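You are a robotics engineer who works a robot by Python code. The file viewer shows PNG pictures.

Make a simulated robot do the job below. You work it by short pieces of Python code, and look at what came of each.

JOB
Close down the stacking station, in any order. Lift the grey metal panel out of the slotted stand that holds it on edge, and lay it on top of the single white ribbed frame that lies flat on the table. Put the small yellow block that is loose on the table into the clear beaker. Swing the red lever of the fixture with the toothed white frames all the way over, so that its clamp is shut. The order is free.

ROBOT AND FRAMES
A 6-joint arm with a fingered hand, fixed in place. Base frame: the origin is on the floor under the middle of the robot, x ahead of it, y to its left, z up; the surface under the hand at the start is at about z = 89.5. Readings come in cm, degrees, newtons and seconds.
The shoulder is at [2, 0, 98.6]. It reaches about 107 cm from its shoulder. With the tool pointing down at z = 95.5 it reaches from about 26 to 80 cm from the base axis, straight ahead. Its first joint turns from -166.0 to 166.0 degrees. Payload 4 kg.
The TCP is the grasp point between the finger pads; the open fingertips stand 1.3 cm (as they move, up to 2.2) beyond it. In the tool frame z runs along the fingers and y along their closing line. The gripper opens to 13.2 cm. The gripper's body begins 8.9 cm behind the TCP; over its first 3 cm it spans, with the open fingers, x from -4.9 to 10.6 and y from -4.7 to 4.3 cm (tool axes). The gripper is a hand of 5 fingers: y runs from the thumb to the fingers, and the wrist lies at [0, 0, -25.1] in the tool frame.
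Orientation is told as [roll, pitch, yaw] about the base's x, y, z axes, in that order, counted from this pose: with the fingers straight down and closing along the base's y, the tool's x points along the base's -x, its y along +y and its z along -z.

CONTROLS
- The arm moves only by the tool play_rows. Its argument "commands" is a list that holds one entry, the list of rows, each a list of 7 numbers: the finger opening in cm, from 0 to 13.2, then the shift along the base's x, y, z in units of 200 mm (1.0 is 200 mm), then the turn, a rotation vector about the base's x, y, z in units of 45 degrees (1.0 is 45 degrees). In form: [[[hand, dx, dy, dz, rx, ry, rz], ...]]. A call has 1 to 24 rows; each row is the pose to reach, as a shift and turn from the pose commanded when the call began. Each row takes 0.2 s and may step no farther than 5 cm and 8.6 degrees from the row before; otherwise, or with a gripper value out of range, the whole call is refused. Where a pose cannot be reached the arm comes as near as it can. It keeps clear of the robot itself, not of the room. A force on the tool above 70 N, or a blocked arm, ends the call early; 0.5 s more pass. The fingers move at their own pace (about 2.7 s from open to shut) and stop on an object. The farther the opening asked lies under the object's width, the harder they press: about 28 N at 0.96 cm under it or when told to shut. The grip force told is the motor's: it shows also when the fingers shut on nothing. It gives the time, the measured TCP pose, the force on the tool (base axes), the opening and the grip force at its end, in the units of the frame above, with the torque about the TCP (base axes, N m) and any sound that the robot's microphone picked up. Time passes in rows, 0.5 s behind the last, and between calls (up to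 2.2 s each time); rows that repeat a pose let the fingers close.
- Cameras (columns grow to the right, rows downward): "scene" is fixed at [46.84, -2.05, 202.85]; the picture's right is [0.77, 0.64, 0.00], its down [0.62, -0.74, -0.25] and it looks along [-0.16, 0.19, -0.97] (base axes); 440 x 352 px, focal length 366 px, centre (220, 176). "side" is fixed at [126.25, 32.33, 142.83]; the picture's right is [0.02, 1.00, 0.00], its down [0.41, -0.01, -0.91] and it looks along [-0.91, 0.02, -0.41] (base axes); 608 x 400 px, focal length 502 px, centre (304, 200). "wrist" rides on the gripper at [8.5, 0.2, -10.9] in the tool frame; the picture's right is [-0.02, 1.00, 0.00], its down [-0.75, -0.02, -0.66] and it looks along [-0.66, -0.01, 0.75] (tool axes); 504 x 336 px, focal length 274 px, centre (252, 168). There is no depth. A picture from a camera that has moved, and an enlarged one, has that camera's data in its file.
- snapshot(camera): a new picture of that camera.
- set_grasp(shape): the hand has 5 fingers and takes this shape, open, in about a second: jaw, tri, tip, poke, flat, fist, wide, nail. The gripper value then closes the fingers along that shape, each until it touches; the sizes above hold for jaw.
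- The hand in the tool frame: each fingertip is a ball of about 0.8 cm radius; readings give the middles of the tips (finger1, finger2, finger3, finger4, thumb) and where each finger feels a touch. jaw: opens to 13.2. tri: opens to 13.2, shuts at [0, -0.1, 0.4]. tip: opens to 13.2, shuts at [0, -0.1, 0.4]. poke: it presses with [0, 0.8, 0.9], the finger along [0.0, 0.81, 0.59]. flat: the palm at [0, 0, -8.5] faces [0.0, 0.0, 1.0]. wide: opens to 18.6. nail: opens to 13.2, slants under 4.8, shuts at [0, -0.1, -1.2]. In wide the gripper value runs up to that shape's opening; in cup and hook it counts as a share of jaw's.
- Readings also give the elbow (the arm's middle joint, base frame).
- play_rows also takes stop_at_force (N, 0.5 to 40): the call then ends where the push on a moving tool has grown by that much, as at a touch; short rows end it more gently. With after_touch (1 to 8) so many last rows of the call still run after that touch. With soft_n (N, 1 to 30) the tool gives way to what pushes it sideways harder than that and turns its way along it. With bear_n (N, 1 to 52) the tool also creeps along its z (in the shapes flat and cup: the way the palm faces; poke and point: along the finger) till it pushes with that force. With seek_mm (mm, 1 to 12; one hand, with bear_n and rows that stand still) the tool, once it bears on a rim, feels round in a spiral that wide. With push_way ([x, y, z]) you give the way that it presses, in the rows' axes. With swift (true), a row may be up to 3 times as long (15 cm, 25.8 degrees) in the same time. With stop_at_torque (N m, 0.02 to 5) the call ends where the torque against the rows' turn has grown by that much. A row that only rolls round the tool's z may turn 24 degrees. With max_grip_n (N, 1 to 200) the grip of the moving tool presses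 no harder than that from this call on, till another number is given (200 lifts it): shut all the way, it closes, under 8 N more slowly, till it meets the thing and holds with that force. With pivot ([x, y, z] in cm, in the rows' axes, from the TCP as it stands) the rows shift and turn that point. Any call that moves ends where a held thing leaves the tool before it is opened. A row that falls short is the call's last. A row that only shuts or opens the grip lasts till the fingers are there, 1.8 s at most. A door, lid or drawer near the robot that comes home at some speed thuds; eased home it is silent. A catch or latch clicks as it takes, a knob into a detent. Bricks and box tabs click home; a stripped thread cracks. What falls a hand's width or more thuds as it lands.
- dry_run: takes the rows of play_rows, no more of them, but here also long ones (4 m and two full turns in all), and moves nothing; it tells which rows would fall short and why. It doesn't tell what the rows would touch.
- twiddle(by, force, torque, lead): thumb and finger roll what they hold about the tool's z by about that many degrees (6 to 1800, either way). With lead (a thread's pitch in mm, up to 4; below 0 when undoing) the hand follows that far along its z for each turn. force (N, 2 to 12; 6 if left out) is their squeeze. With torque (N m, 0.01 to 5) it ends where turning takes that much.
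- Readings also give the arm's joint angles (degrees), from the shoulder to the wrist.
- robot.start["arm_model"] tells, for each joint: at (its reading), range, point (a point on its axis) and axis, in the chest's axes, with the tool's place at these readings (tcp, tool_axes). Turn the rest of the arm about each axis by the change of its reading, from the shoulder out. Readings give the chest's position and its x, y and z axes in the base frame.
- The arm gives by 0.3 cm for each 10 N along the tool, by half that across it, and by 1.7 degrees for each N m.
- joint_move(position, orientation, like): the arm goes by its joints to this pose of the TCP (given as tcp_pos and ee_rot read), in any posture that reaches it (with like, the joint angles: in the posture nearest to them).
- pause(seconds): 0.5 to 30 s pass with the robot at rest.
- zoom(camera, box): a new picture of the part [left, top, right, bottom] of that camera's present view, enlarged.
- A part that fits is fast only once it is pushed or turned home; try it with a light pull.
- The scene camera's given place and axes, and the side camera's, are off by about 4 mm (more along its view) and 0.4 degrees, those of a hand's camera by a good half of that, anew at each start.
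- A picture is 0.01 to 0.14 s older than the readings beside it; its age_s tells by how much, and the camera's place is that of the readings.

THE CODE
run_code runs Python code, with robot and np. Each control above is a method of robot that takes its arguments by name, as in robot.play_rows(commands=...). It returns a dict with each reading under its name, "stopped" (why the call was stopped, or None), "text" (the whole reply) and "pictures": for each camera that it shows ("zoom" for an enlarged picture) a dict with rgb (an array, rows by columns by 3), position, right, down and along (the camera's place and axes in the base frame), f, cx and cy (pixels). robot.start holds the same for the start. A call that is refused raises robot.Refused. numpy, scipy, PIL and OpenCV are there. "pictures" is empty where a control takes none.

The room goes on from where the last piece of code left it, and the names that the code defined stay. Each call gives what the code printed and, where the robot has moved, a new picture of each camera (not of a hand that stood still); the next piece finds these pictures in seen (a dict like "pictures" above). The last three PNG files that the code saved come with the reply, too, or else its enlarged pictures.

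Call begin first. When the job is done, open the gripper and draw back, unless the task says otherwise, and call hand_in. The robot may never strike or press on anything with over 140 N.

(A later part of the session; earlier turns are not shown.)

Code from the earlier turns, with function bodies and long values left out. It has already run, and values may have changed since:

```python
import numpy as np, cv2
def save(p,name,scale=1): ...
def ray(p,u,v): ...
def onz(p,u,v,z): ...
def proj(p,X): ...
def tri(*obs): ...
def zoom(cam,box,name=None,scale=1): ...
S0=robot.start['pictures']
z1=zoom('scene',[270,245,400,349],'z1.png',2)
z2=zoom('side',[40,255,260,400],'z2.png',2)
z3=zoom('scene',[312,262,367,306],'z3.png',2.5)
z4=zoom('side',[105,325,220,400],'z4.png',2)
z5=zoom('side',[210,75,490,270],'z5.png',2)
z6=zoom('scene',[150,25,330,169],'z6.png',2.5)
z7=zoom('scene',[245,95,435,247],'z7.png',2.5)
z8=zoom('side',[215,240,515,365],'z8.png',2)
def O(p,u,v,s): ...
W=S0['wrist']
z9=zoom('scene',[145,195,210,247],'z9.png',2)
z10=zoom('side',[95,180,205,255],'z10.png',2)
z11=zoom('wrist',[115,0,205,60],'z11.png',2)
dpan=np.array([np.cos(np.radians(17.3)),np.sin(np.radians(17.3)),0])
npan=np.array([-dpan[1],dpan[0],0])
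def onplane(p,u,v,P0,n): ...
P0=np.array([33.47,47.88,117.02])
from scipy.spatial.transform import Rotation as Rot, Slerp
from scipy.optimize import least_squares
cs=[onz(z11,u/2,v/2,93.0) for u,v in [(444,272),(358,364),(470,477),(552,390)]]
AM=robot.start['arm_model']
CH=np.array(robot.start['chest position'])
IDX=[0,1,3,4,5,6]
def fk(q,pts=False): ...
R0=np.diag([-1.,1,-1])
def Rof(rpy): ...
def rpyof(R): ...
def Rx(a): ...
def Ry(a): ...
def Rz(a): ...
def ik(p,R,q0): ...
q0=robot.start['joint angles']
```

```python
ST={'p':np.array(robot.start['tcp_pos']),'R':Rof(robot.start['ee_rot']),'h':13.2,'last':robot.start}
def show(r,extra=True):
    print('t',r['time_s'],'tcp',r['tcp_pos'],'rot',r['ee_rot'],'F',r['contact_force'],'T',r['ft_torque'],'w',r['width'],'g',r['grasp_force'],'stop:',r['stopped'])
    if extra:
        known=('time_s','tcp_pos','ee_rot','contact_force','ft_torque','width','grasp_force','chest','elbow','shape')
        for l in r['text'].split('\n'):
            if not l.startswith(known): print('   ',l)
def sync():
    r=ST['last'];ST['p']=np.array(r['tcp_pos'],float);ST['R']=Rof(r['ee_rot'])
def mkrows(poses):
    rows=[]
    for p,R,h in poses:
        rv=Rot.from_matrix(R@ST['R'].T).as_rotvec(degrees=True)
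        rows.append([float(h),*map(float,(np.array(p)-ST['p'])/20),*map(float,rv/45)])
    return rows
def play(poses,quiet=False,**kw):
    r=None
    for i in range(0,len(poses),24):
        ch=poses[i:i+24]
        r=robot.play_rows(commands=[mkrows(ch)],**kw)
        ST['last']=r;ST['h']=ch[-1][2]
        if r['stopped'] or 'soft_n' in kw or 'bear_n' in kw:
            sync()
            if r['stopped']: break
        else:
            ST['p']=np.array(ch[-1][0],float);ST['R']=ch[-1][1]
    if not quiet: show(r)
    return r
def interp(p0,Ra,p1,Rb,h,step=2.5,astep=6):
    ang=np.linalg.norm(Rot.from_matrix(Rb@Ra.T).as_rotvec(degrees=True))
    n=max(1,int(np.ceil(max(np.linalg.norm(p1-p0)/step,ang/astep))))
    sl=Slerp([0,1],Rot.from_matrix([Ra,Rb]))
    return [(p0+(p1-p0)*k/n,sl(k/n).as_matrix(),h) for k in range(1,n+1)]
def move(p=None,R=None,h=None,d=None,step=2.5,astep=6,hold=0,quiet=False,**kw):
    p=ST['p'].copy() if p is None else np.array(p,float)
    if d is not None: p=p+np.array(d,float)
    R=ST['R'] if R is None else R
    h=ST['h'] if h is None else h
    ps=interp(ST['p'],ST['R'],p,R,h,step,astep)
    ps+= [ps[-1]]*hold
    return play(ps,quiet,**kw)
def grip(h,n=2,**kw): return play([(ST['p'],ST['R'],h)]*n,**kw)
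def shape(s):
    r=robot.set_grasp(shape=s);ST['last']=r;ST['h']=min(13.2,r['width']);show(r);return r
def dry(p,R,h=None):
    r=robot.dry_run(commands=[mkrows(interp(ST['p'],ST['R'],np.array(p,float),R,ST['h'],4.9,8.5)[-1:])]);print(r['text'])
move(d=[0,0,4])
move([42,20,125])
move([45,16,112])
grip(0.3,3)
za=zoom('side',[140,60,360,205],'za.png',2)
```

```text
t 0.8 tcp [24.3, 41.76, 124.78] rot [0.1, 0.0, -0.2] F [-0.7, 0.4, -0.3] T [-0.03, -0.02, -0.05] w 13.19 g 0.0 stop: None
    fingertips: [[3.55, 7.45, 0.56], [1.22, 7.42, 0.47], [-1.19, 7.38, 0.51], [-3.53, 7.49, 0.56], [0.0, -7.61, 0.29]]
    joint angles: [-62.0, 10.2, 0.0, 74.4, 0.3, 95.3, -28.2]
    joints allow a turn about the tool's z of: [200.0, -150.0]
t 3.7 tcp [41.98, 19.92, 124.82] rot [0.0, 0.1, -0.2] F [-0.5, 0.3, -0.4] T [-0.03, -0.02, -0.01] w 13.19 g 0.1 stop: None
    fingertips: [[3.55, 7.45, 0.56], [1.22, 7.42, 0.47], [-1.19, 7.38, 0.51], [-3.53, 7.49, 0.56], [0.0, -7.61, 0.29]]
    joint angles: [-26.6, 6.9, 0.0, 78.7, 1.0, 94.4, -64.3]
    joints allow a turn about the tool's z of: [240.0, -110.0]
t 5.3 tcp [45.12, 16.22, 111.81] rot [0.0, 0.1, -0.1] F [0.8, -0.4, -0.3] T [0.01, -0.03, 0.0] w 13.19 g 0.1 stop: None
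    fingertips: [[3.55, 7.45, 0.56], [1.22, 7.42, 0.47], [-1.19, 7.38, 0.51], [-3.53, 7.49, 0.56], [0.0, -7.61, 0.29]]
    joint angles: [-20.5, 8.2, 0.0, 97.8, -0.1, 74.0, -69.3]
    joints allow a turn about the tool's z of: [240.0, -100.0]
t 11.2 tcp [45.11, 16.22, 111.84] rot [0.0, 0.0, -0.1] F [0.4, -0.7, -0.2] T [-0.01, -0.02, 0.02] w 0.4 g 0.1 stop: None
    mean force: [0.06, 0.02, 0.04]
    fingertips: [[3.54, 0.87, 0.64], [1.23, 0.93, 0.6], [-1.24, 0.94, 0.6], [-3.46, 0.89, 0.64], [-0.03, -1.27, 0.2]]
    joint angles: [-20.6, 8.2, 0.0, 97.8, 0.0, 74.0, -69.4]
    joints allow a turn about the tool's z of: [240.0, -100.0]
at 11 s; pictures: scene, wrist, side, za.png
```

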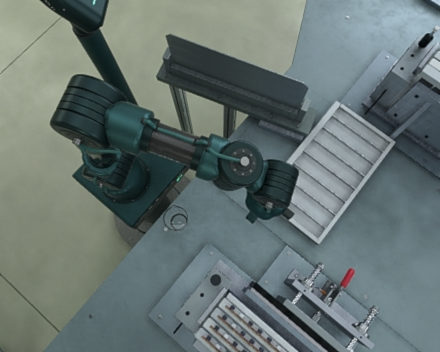

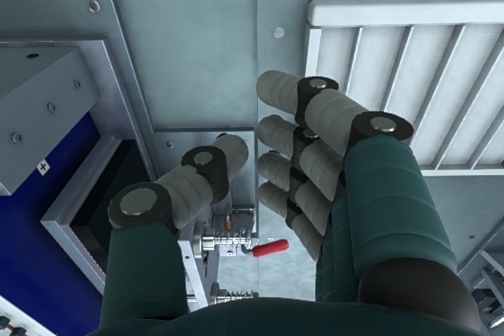

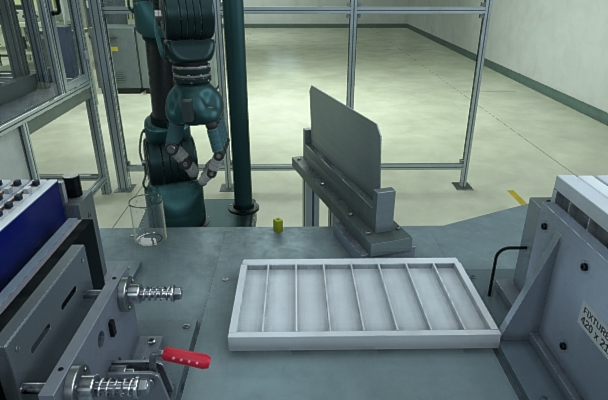

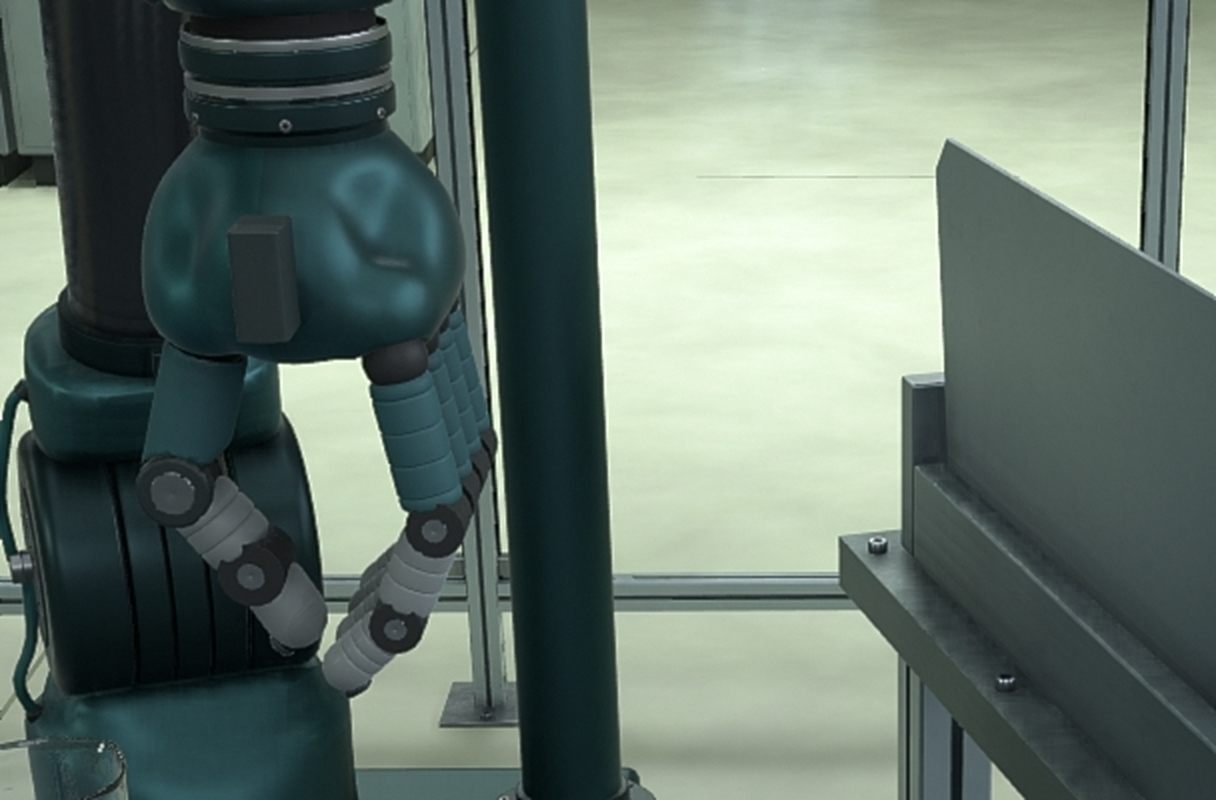

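```python
shape('tip')
grip(1.6,3)
za=zoom('side',[140,60,360,205],'za.png',2)
zb=zoom('scene',[230,160,330,240],'zb.png',2)
```

```text
t 12.1 tcp [45.11, 16.22, 111.84] rot [0.0, 0.0, -0.1] F [0.6, -0.3, 0.2] T [0.0, 0.04, -0.02] w 13.12 g 0.1 stop: None
    fingertips: [[3.43, 9.39, -0.5], [1.27, 7.11, 0.56], [-1.17, 7.1, 0.69], [-3.46, 9.38, -0.45], [-0.06, -6.8, 0.58]]
    joint angles: [-20.6, 8.2, 0.0, 97.8, 0.0, 74.0, -69.3]
t 15.5 tcp [45.11, 16.22, 111.84] rot [0.0, 0.0, -0.1] F [-0.2, 0.6, -0.8] T [-0.02, 0.01, 0.0] w 1.77 g 0.0 stop: None
    mean force: [-0.06, 0.07, -0.06]
    fingertips: [[3.45, 9.7, -0.81], [1.2, 1.53, 0.5], [-1.18, 1.54, 0.55], [-3.48, 9.67, -0.78], [0.06, -1.75, 0.19]]
    joint angles: [-20.6, 8.2, 0.0, 97.8, 0.0, 74.0, -69.4]
    joints allow a turn about the tool's z of: [240.0, -100.0]
at 16 s; pictures: scene, wrist, side, za.png, zb.png
```

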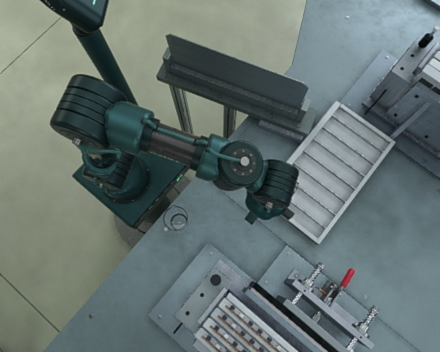

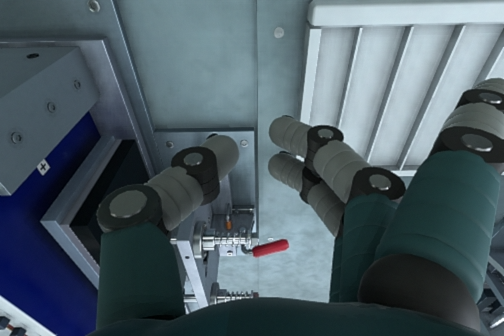

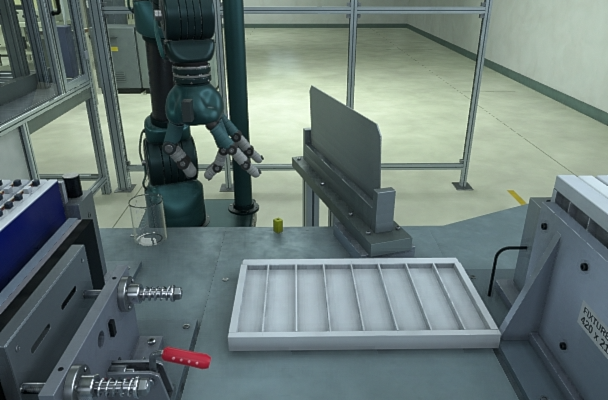

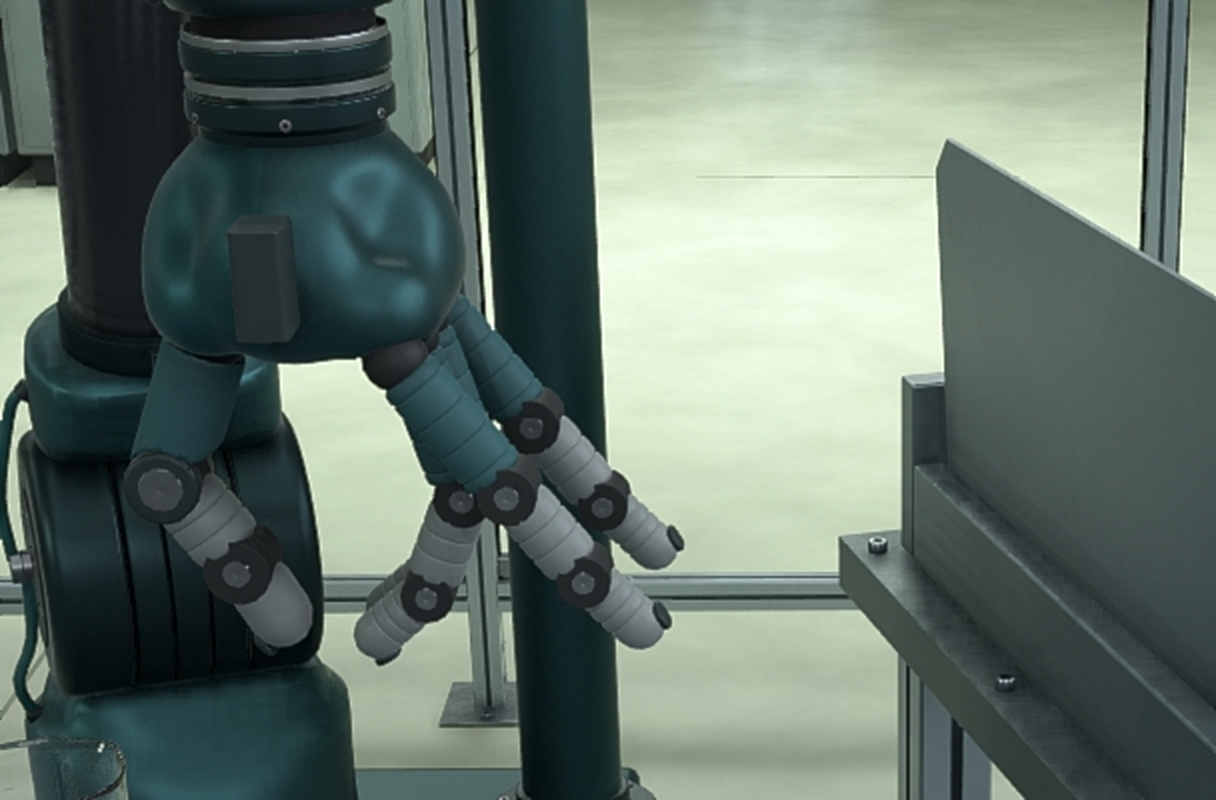

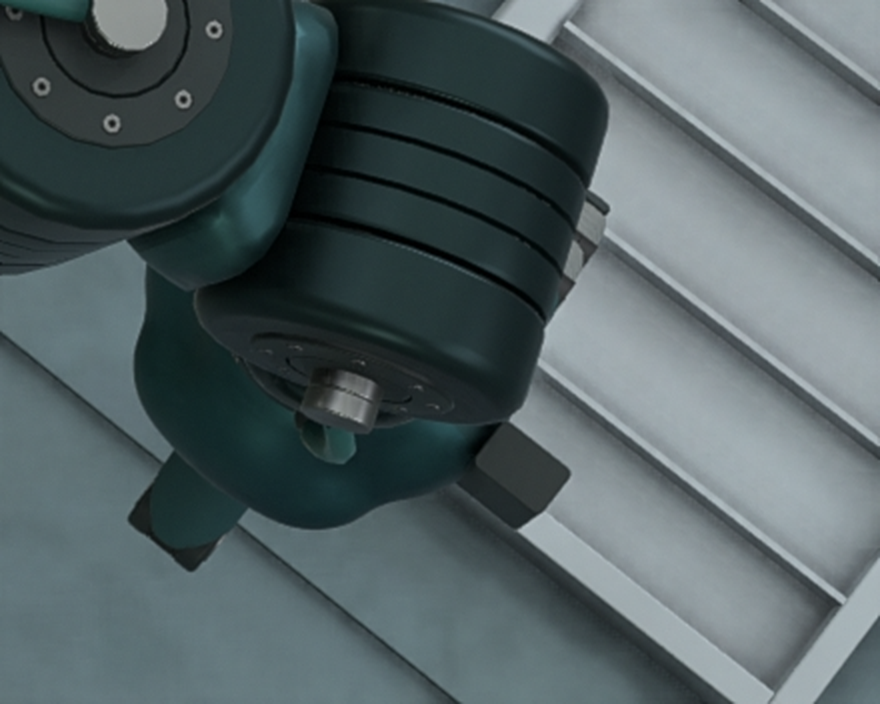

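```python
print(tri(O(za,260,222,2),O(zb,523,460,2)))
move([30,24,110],Rof([0,0,-52.5]),h=4.5,quiet=True)
r=move([25.72,28.75,99],hold=1)
za=zoom('wrist',[152,60,352,194],'za.png',2)
zb=zoom('side',[210,150,360,249],'zb.png',2)
```

```text
(array([ 50.66,  16.25, 125.61]), [0.24, 0.24])
t 19.6 tcp [25.84, 28.78, 98.82] rot [-0.1, -0.1, -52.4] F [-0.1, -0.5, -1.2] T [0.03, 0.01, 0.01] w 4.53 g 0.2 stop: None
    fingertips: [[3.53, 10.17, -1.16], [1.24, 3.04, 0.45], [-1.16, 3.05, 0.49], [-3.5, 10.23, -1.21], [0.0, -3.24, 0.38]]
    joint angles: [-50.6, 4.0, 0.0, 125.6, 0.1, 50.4, 12.8]
    joints allow a turn about the tool's z of: [160.0, -180.0]
at 20 s; pictures: scene, wrist, side, za.png, zb.png
```

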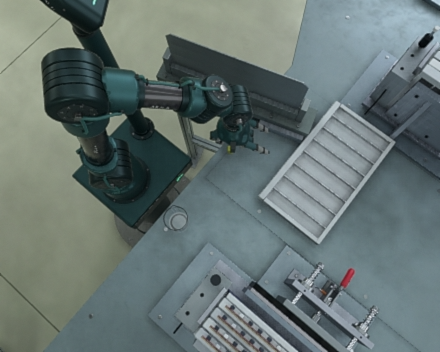

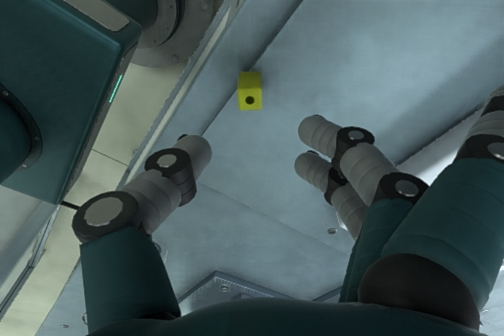

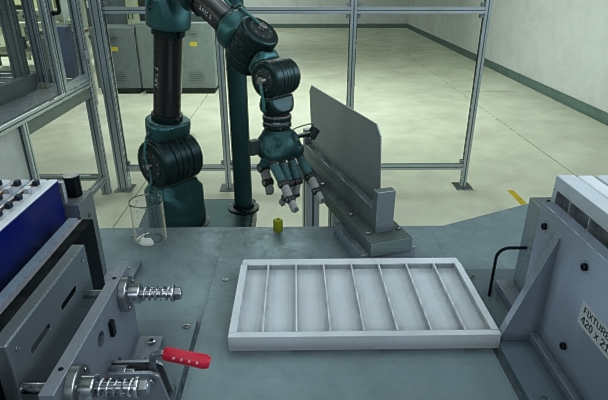

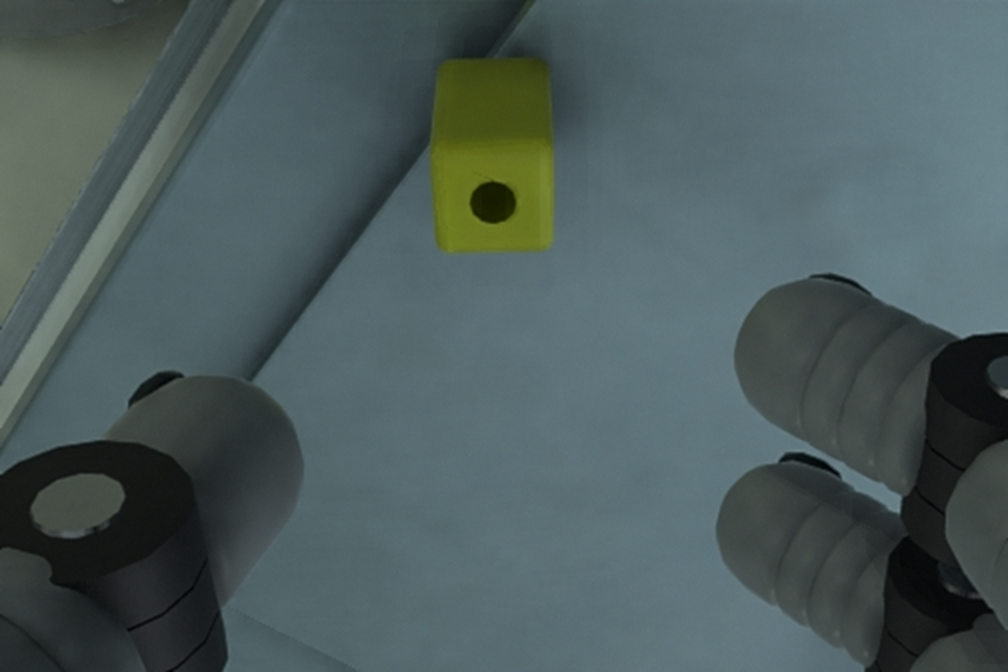

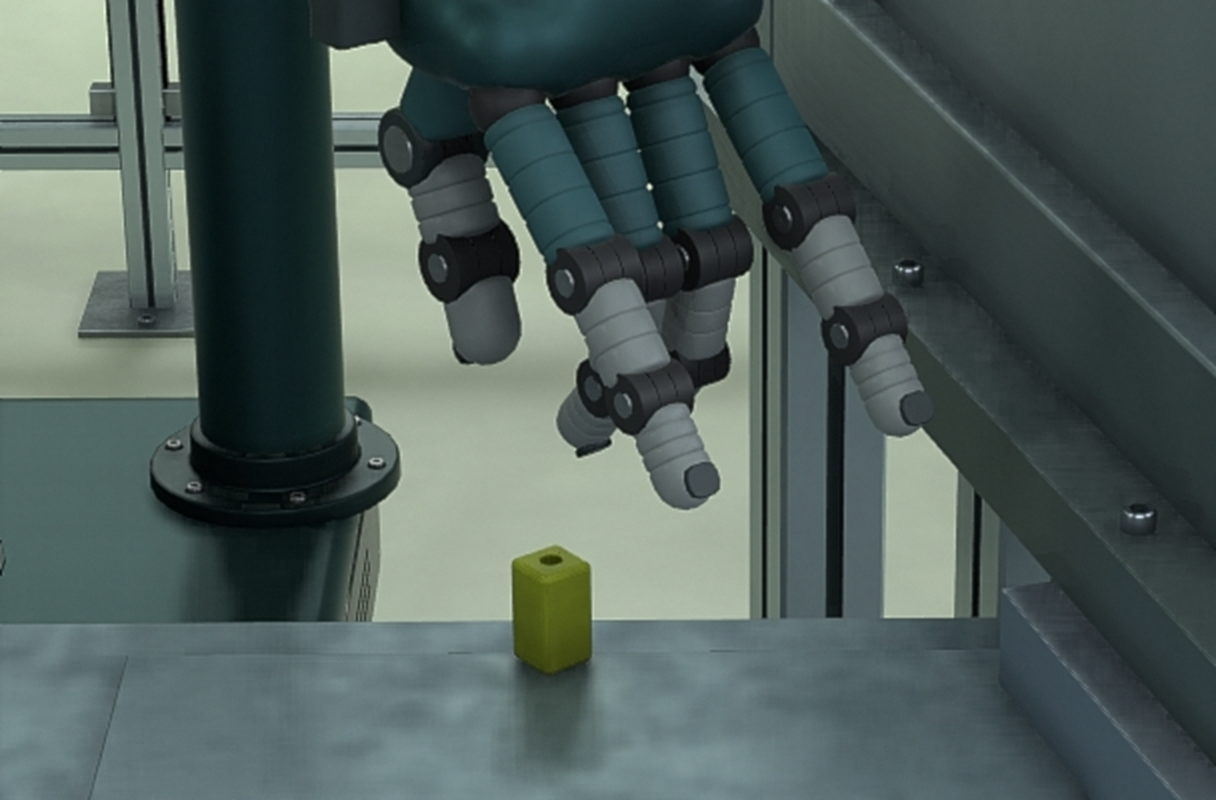

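```python
print(tri(O(za,493,202,2),O(z11,452,377,2)))
print(tri(O(za,493,202,2),O(zb,551,559,2)))
print(tri(O(za,493,202,2),O(z11,452,377,2),O(z6,492,753,2.5)))
for z in (92.6,92.8,93.0):
    cs=[onz(za,u/2,v/2,z) for u,v in [(430,142),(436,251),(553,249),(554,140)]]
    print(z,np.mean(cs,0).round(2),[np.linalg.norm(cs[i]-cs[i-1]).round(2) for i in range(4)])
def toolpt(r,x): return np.array(r['tcp_pos'])+Rof(r['ee_rot'])@np.array(x)
for f in r['fingertips']: print(proj(za,toolpt(r,f))*2)
```

```text
(array([25.  , 29.72, 95.79]), [0.01, 0.01])
(array([25.8 , 28.43, 93.08]), [0.14, 0.14])
(array([25.7 , 28.7 , 93.17]), [0.1, 0.14, 0.1])
92.6 [25.9  28.44 92.6 ] [np.float64(1.65), np.float64(1.63), np.float64(1.65), np.float64(1.62)]
92.8 [25.84 28.52 92.8 ] [np.float64(1.63), np.float64(1.61), np.float64(1.63), np.float64(1.61)]
93.0 [25.78 28.6  93.  ] [np.float64(1.61), np.float64(1.59), np.float64(1.61), np.float64(1.59)]
[1812.91921679  164.03552318]
[813.10708728 322.91312588]
[785.23486375 509.32584015]
[1435.6556956   759.99171336]
[191.95785096 439.82755672]
at 20 s; pictures: none, as the robot has not moved
```

```python
move([25.75,28.55,94.5],h=3.6,quiet=True)
r=move([25.75,28.55,92.55],step=1,hold=1,stop_at_force=6)
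r=grip(0,4,max_grip_n=10)
za=zoom('wrist',[152,90,352,224],'za.png',2)
zb=zoom('side',[230,185,330,251],'zb.png',2)
```

```text
t 21.5 tcp [25.86, 28.53, 92.53] rot [0.0, 0.0, -52.3] F [0.8, 0.3, -0.4] T [-0.02, -0.03, 0.02] w 3.63 g 0.0 stop: None
    fingertips: [[3.46, 10.3, -1.21], [1.25, 2.62, 0.49], [-1.22, 2.51, 0.54], [-3.51, 9.89, -0.9], [-0.01, -2.81, 0.33]]
    joint angles: [-50.2, 9.5, 0.0, 131.5, 0.0, 39.1, 12.5]
    joints allow a turn about the tool's z of: [160.0, -180.0]
t 23.8 tcp [25.86, 28.52, 92.55] rot [0.0, 0.0, -52.3] F [0.2, -0.1, 0.7] T [0.0, 0.0, -0.03] w 1.07 g 8.0 stop: None
    mean force: [0.24, 0.01, 0.16]
    fingertips: [[3.54, 8.95, -0.09], [1.27, 1.21, 0.55], [-1.25, 0.81, 0.38], [-3.57, 8.57, 0.03], [0.0, -1.67, 0.15]]
    touch: [-, [1.04, 0.67, 0.42], [-0.42, 0.66, 0.36], -, [0.27, -0.88, 0.23]]
    joint angles: [-50.1, 9.4, 0.0, 131.5, 0.0, 39.1, 12.5]
    joints allow a turn about the tool's z of: [160.0, -180.0]
at 24 s; pictures: scene, wrist, side, za.png, zb.png
```

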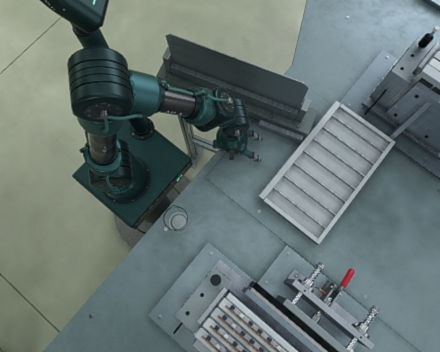

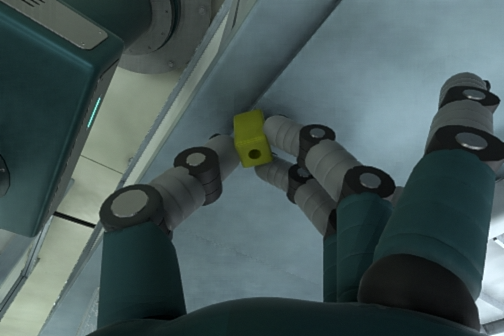

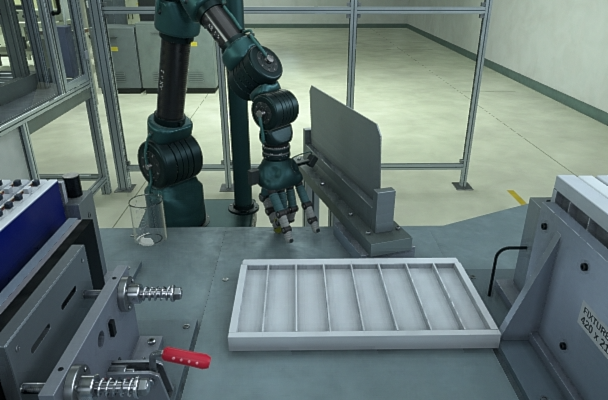

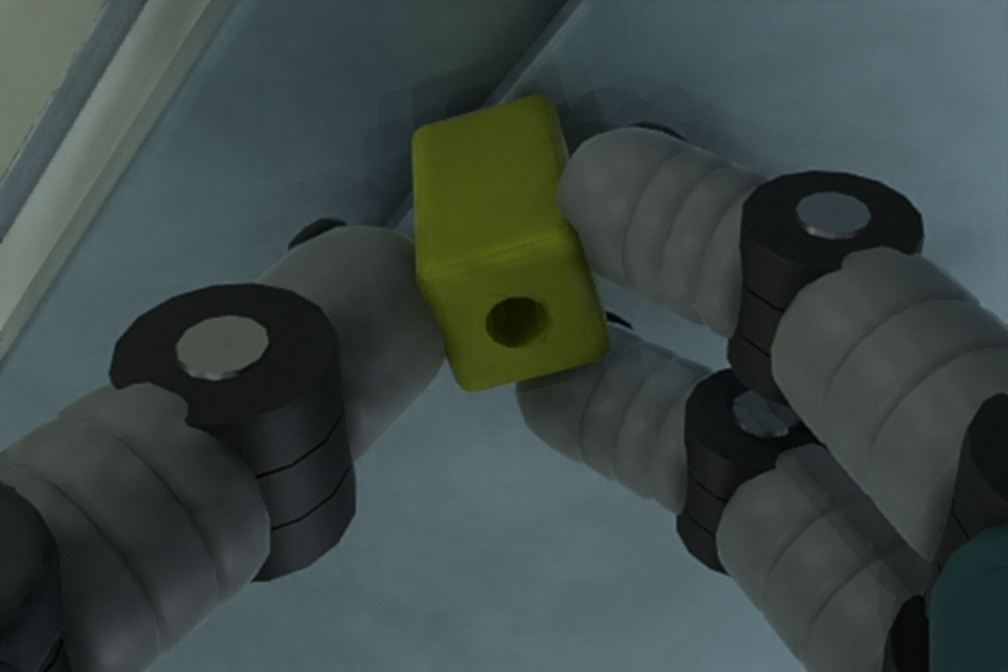

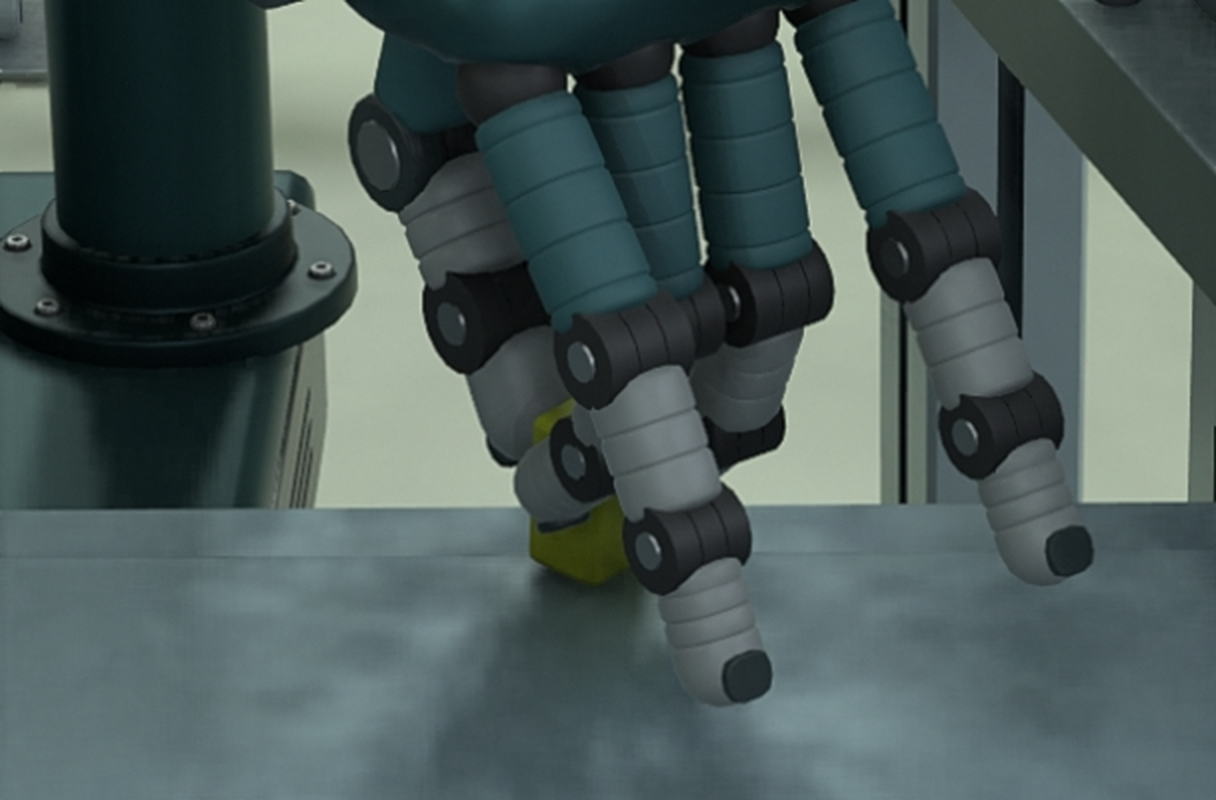

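```python
r=move(d=[0,0,2],step=0.7,hold=2)
r=move(d=[0,-2,3],step=1.2,hold=2)
za=zoom('wrist',[152,90,352,224],'za.png',2)
```

```text
t 25.0 tcp [25.74, 28.39, 94.41] rot [0.0, 0.0, -52.3] F [0.4, 0.6, -0.9] T [-0.04, -0.01, 0.01] w 1.07 g 9.6 stop: None
    mean force: [0.11, 0.13, -0.15]
    fingertips: [[3.5, 7.86, 0.32], [1.27, 1.21, 0.55], [-1.19, 0.68, 0.4], [-3.45, 7.74, 0.39], [0.03, -1.59, 0.22]]
    touch: [-, [1.05, 0.7, 0.45], [-0.53, 0.48, 0.35], -, [0.24, -0.9, 0.27]]
    joint angles: [-50.0, 7.5, 0.0, 130.0, 0.0, 42.5, 12.4]
    joints allow a turn about the tool's z of: [160.0, -180.0]
t 26.4 tcp [25.75, 26.54, 97.41] rot [0.0, 0.0, -52.3] F [-0.7, 0.5, 0.3] T [0.01, -0.01, 0.02] w 1.06 g 10.1 stop: None
    mean force: [-0.15, -0.14, 0.0]
    fingertips: [[3.51, 7.82, 0.34], [1.21, 1.19, 0.58], [-1.19, 0.68, 0.4], [-3.45, 7.74, 0.39], [0.03, -1.59, 0.22]]
    touch: [-, [0.97, 0.7, 0.48], [-0.54, 0.53, 0.39], -, [0.24, -0.86, 0.31]]
    joint angles: [-48.2, 3.1, 0.0, 129.4, -0.1, 47.5, 10.5]
    joints allow a turn about the tool's z of: [160.0, -180.0]
at 26 s; pictures: scene, wrist, side, za.png
```

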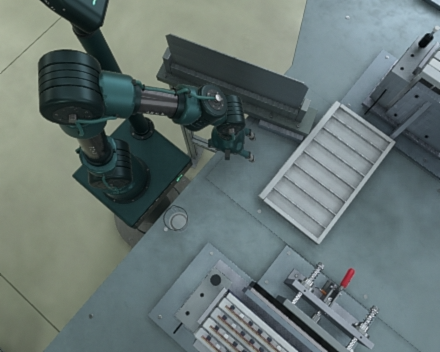

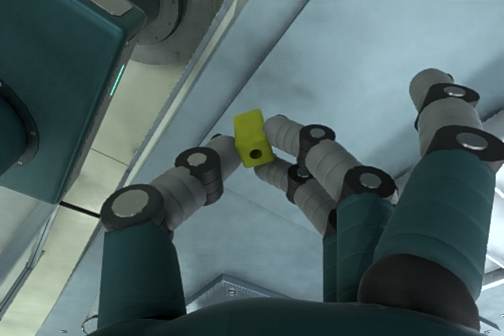

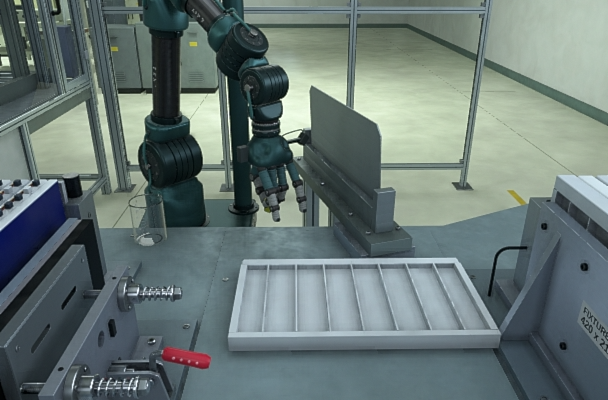

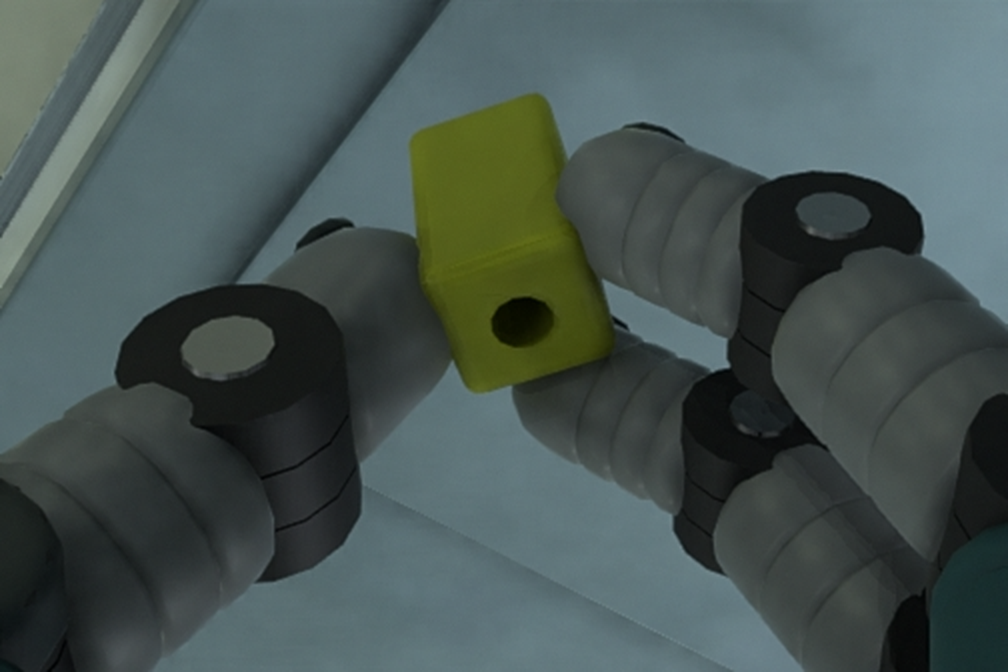

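```python
move([28,20,105],Rof([0,0,-35]),quiet=True,step=2)
r=move([28.1,0.7,105],Rof([0,0,0]),step=2,hold=2)
za=zoom('wrist',[132,20,372,180],'za.png',2)
zb=zoom('side',[85,150,225,242],'zb.png',2)
```

```text
t 30.5 tcp [27.92, 0.54, 104.93] rot [-0.1, 0.2, 0.0] F [0.3, 0.4, -0.1] T [0.02, -0.01, -0.06] w 0.95 g 9.9 stop: None
    mean force: [0.06, -0.88, -0.14]
    fingertips: [[3.51, 7.82, 0.34], [1.21, 1.19, 0.58], [-1.2, 0.76, 0.44], [-3.51, 7.69, 0.47], [0.03, -1.59, 0.22]]
    touch: [-, [1.0, 0.72, 0.48], [-0.49, 0.51, 0.53], -, [0.19, -0.92, 0.3]]
    joint angles: [-1.5, -14.2, 0.0, 132.8, -0.1, 61.6, -88.5]
    joints allow a turn about the tool's z of: [260.0, -80.0]
at 31 s; pictures: scene, wrist, side, za.png, zb.png
```

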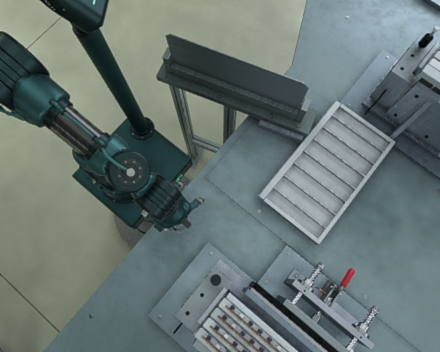

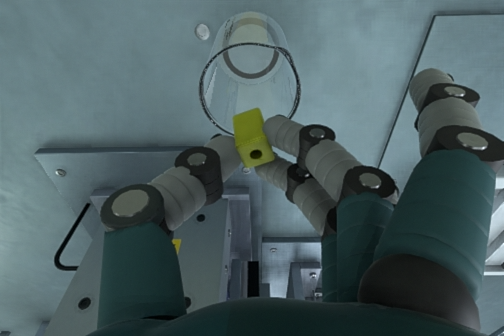

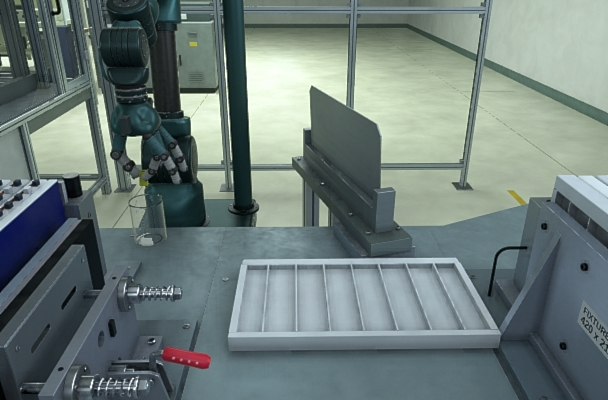

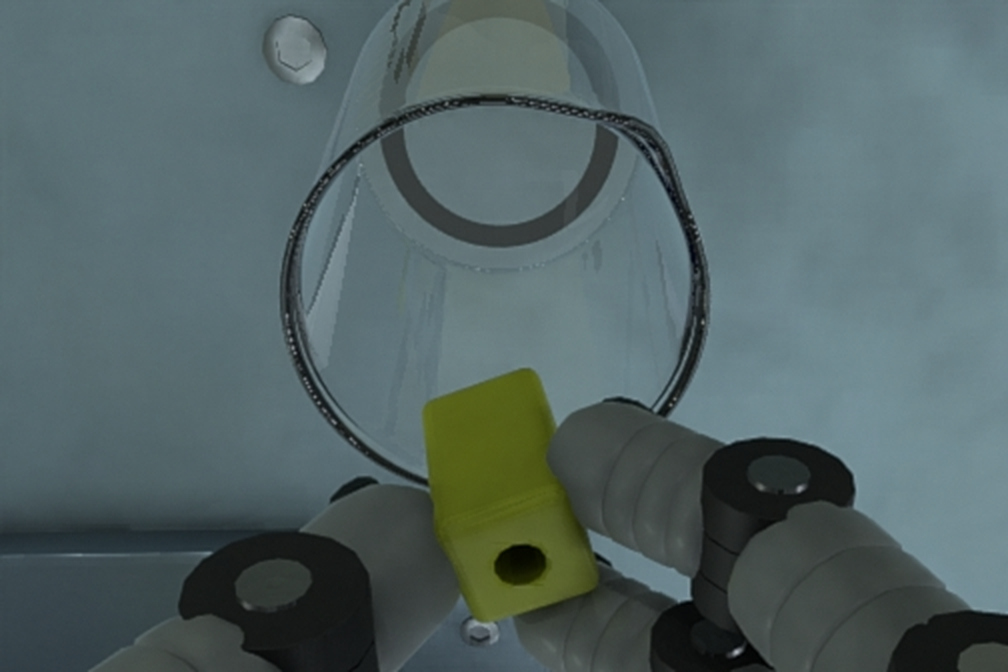

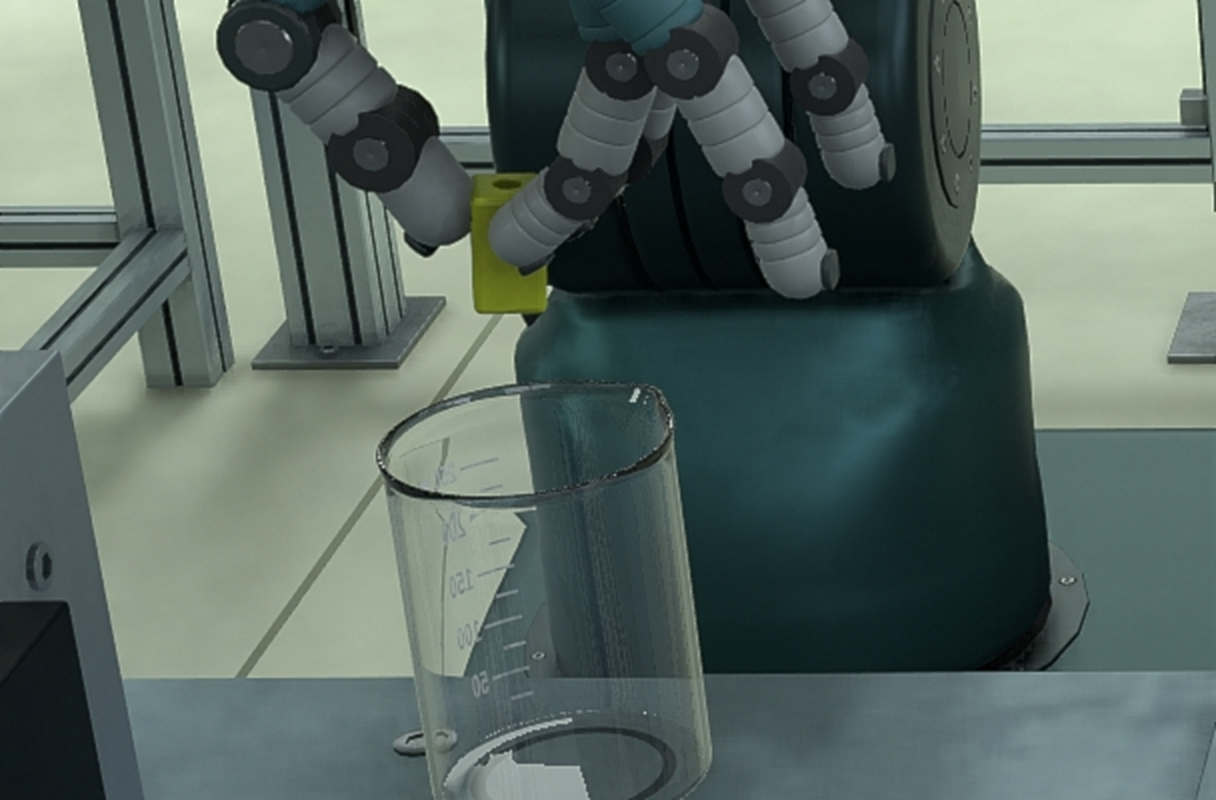

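```python
def circ(P):
    P=np.array(P)[:,:2];A=np.c_[2*P,np.ones(len(P))];s=np.linalg.lstsq(A,(P**2).sum(1),rcond=None)[0];return s[:2].round(2),np.sqrt(s[2]+s[:2]@s[:2]).round(2)
for z in (98.7,99,99.3):
    print(z,circ([onz(za,u/2,v/2,z) for u,v in [(490,100),(380,130),(310,205),(288,300),(310,385),(400,470),(672,400),(703,290)]]),
      circ([onz(z9,u/2,v/2,z) for u,v in [(255,315),(285,420),(400,476),(520,430),(575,310),(530,205),(290,220)]]))
r=move([28.15,0.8,101.5],step=1,quiet=True)
r=move([28.15,0.8,99.4],step=0.4,hold=1,stop_at_force=2.5)
za=zoom('wrist',[132,70,372,230],'za.png',2)
zb=zoom('side',[95,170,205,242],'zb.png',2)
```

```text
98.7 (array([28.01,  0.54]), np.float64(3.36)) (array([27.99,  0.79]), np.float64(3.37))
99 (array([27.87,  0.55]), np.float64(3.3)) (array([28.04,  0.78]), np.float64(3.36))
99.3 (array([27.72,  0.56]), np.float64(3.24)) (array([28.09,  0.77]), np.float64(3.35))
t 33.5 tcp [28.23, 0.82, 99.28] rot [-0.2, 0.2, -0.1] F [0.7, -0.6, -0.5] T [-0.02, -0.01, -0.01] w 1.04 g 10.2 stop: None
    fingertips: [[3.51, 7.82, 0.34], [1.21, 1.19, 0.58], [-1.17, 0.71, 0.42], [-3.51, 7.69, 0.47], [0.03, -1.59, 0.22]]
    touch: [-, [1.06, 0.77, 0.37], [-0.59, 0.56, 0.44], -, [0.15, -0.94, 0.26]]
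    joint angles: [-1.6, -9.8, 0.0, 139.5, 0.1, 50.5, -88.4]
    joints allow a turn about the tool's z of: [260.0, -80.0]
at 34 s; pictures: scene, wrist, side, za.png, zb.png
```

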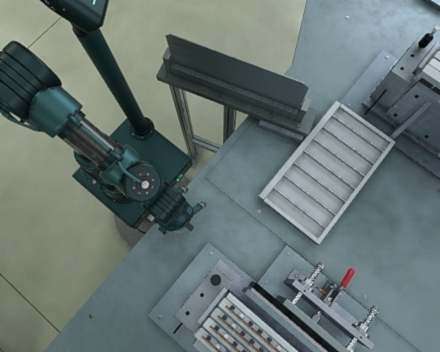

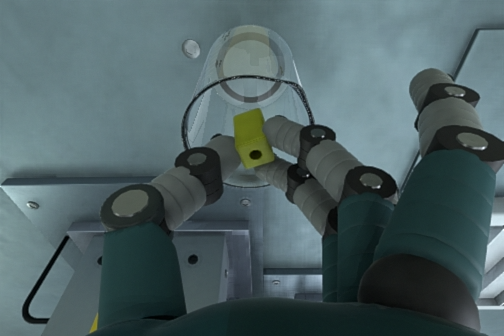

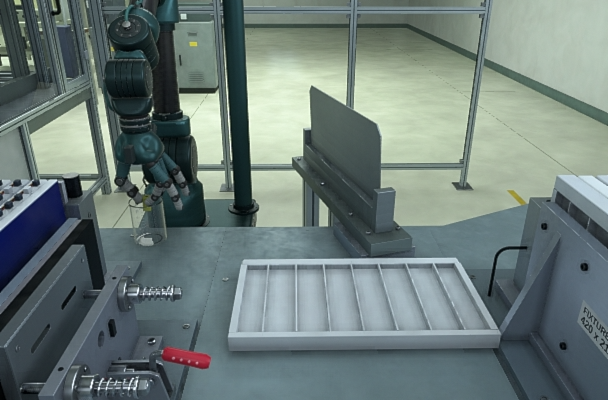

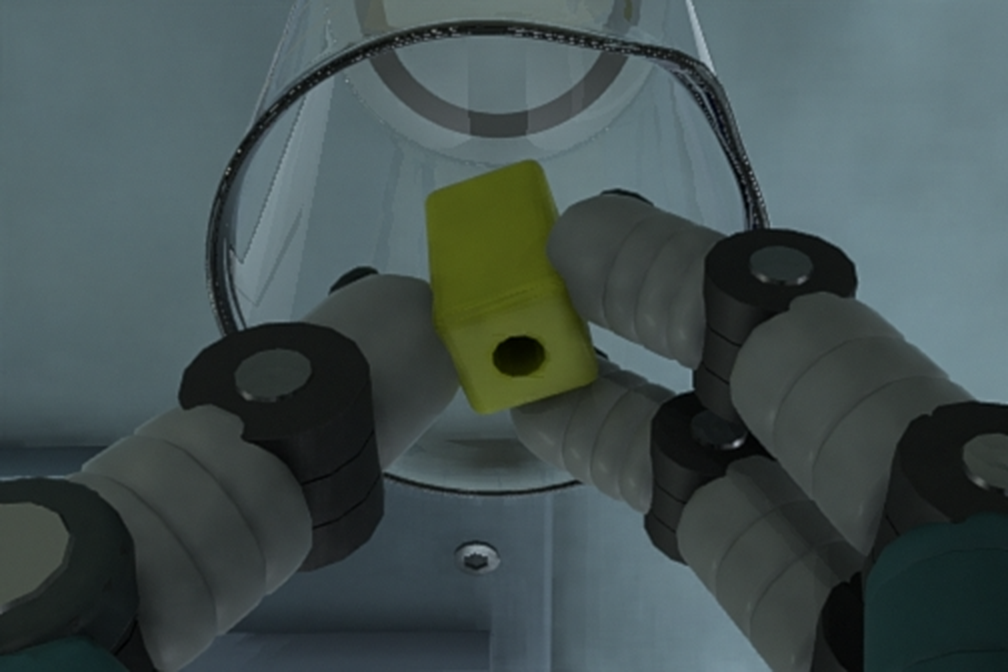

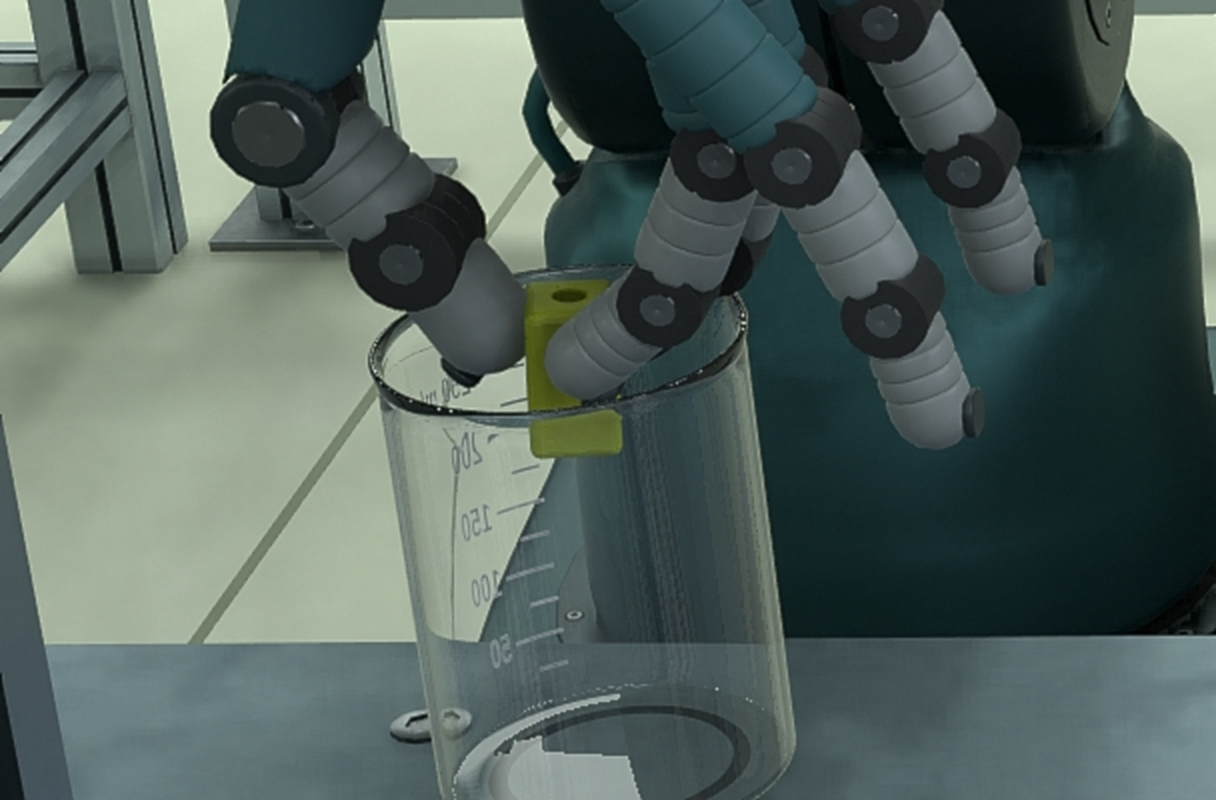

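```python
r=grip(2.0,4)
zb=zoom('side',[95,180,205,252],'zb.png',2)
r=move(d=[0,0,6],step=1)
za=zoom('wrist',[172,0,332,107],'za.png',2)
```

```text
t 35.6 tcp [28.23, 0.82, 99.3] rot [-0.2, 0.2, -0.1] F [1.0, -1.0, -0.3] T [0.02, -0.02, -0.01] w 2.13 g 0.1 stop: None
    mean force: [0.01, -0.07, -0.01]
    fingertips: [[3.51, 9.96, -0.95], [1.23, 1.68, 0.5], [-1.25, 1.76, 0.47], [-3.46, 10.04, -0.96], [0.0, -1.99, 0.32]]
    joint angles: [-1.6, -9.8, 0.0, 139.4, 0.1, 50.5, -88.4]
    joints allow a turn about the tool's z of: [260.0, -80.0]
t 37.2 tcp [28.15, 0.9, 105.34] rot [-0.2, 0.2, -0.1] F [-0.3, 0.0, -0.6] T [0.0, 0.0, -0.01] w 2.06 g 0.0 stop: None
    fingertips: [[3.47, 10.25, -1.22], [1.23, 1.68, 0.5], [-1.25, 1.76, 0.47], [-3.45, 10.18, -1.17], [0.0, -1.99, 0.32]]
    joint angles: [-2.1, -14.2, 0.0, 132.0, 0.2, 62.3, -87.9]
    joints allow a turn about the tool's z of: [260.0, -80.0]
at 37 s; pictures: scene, wrist, side, zb.png, za.png
```

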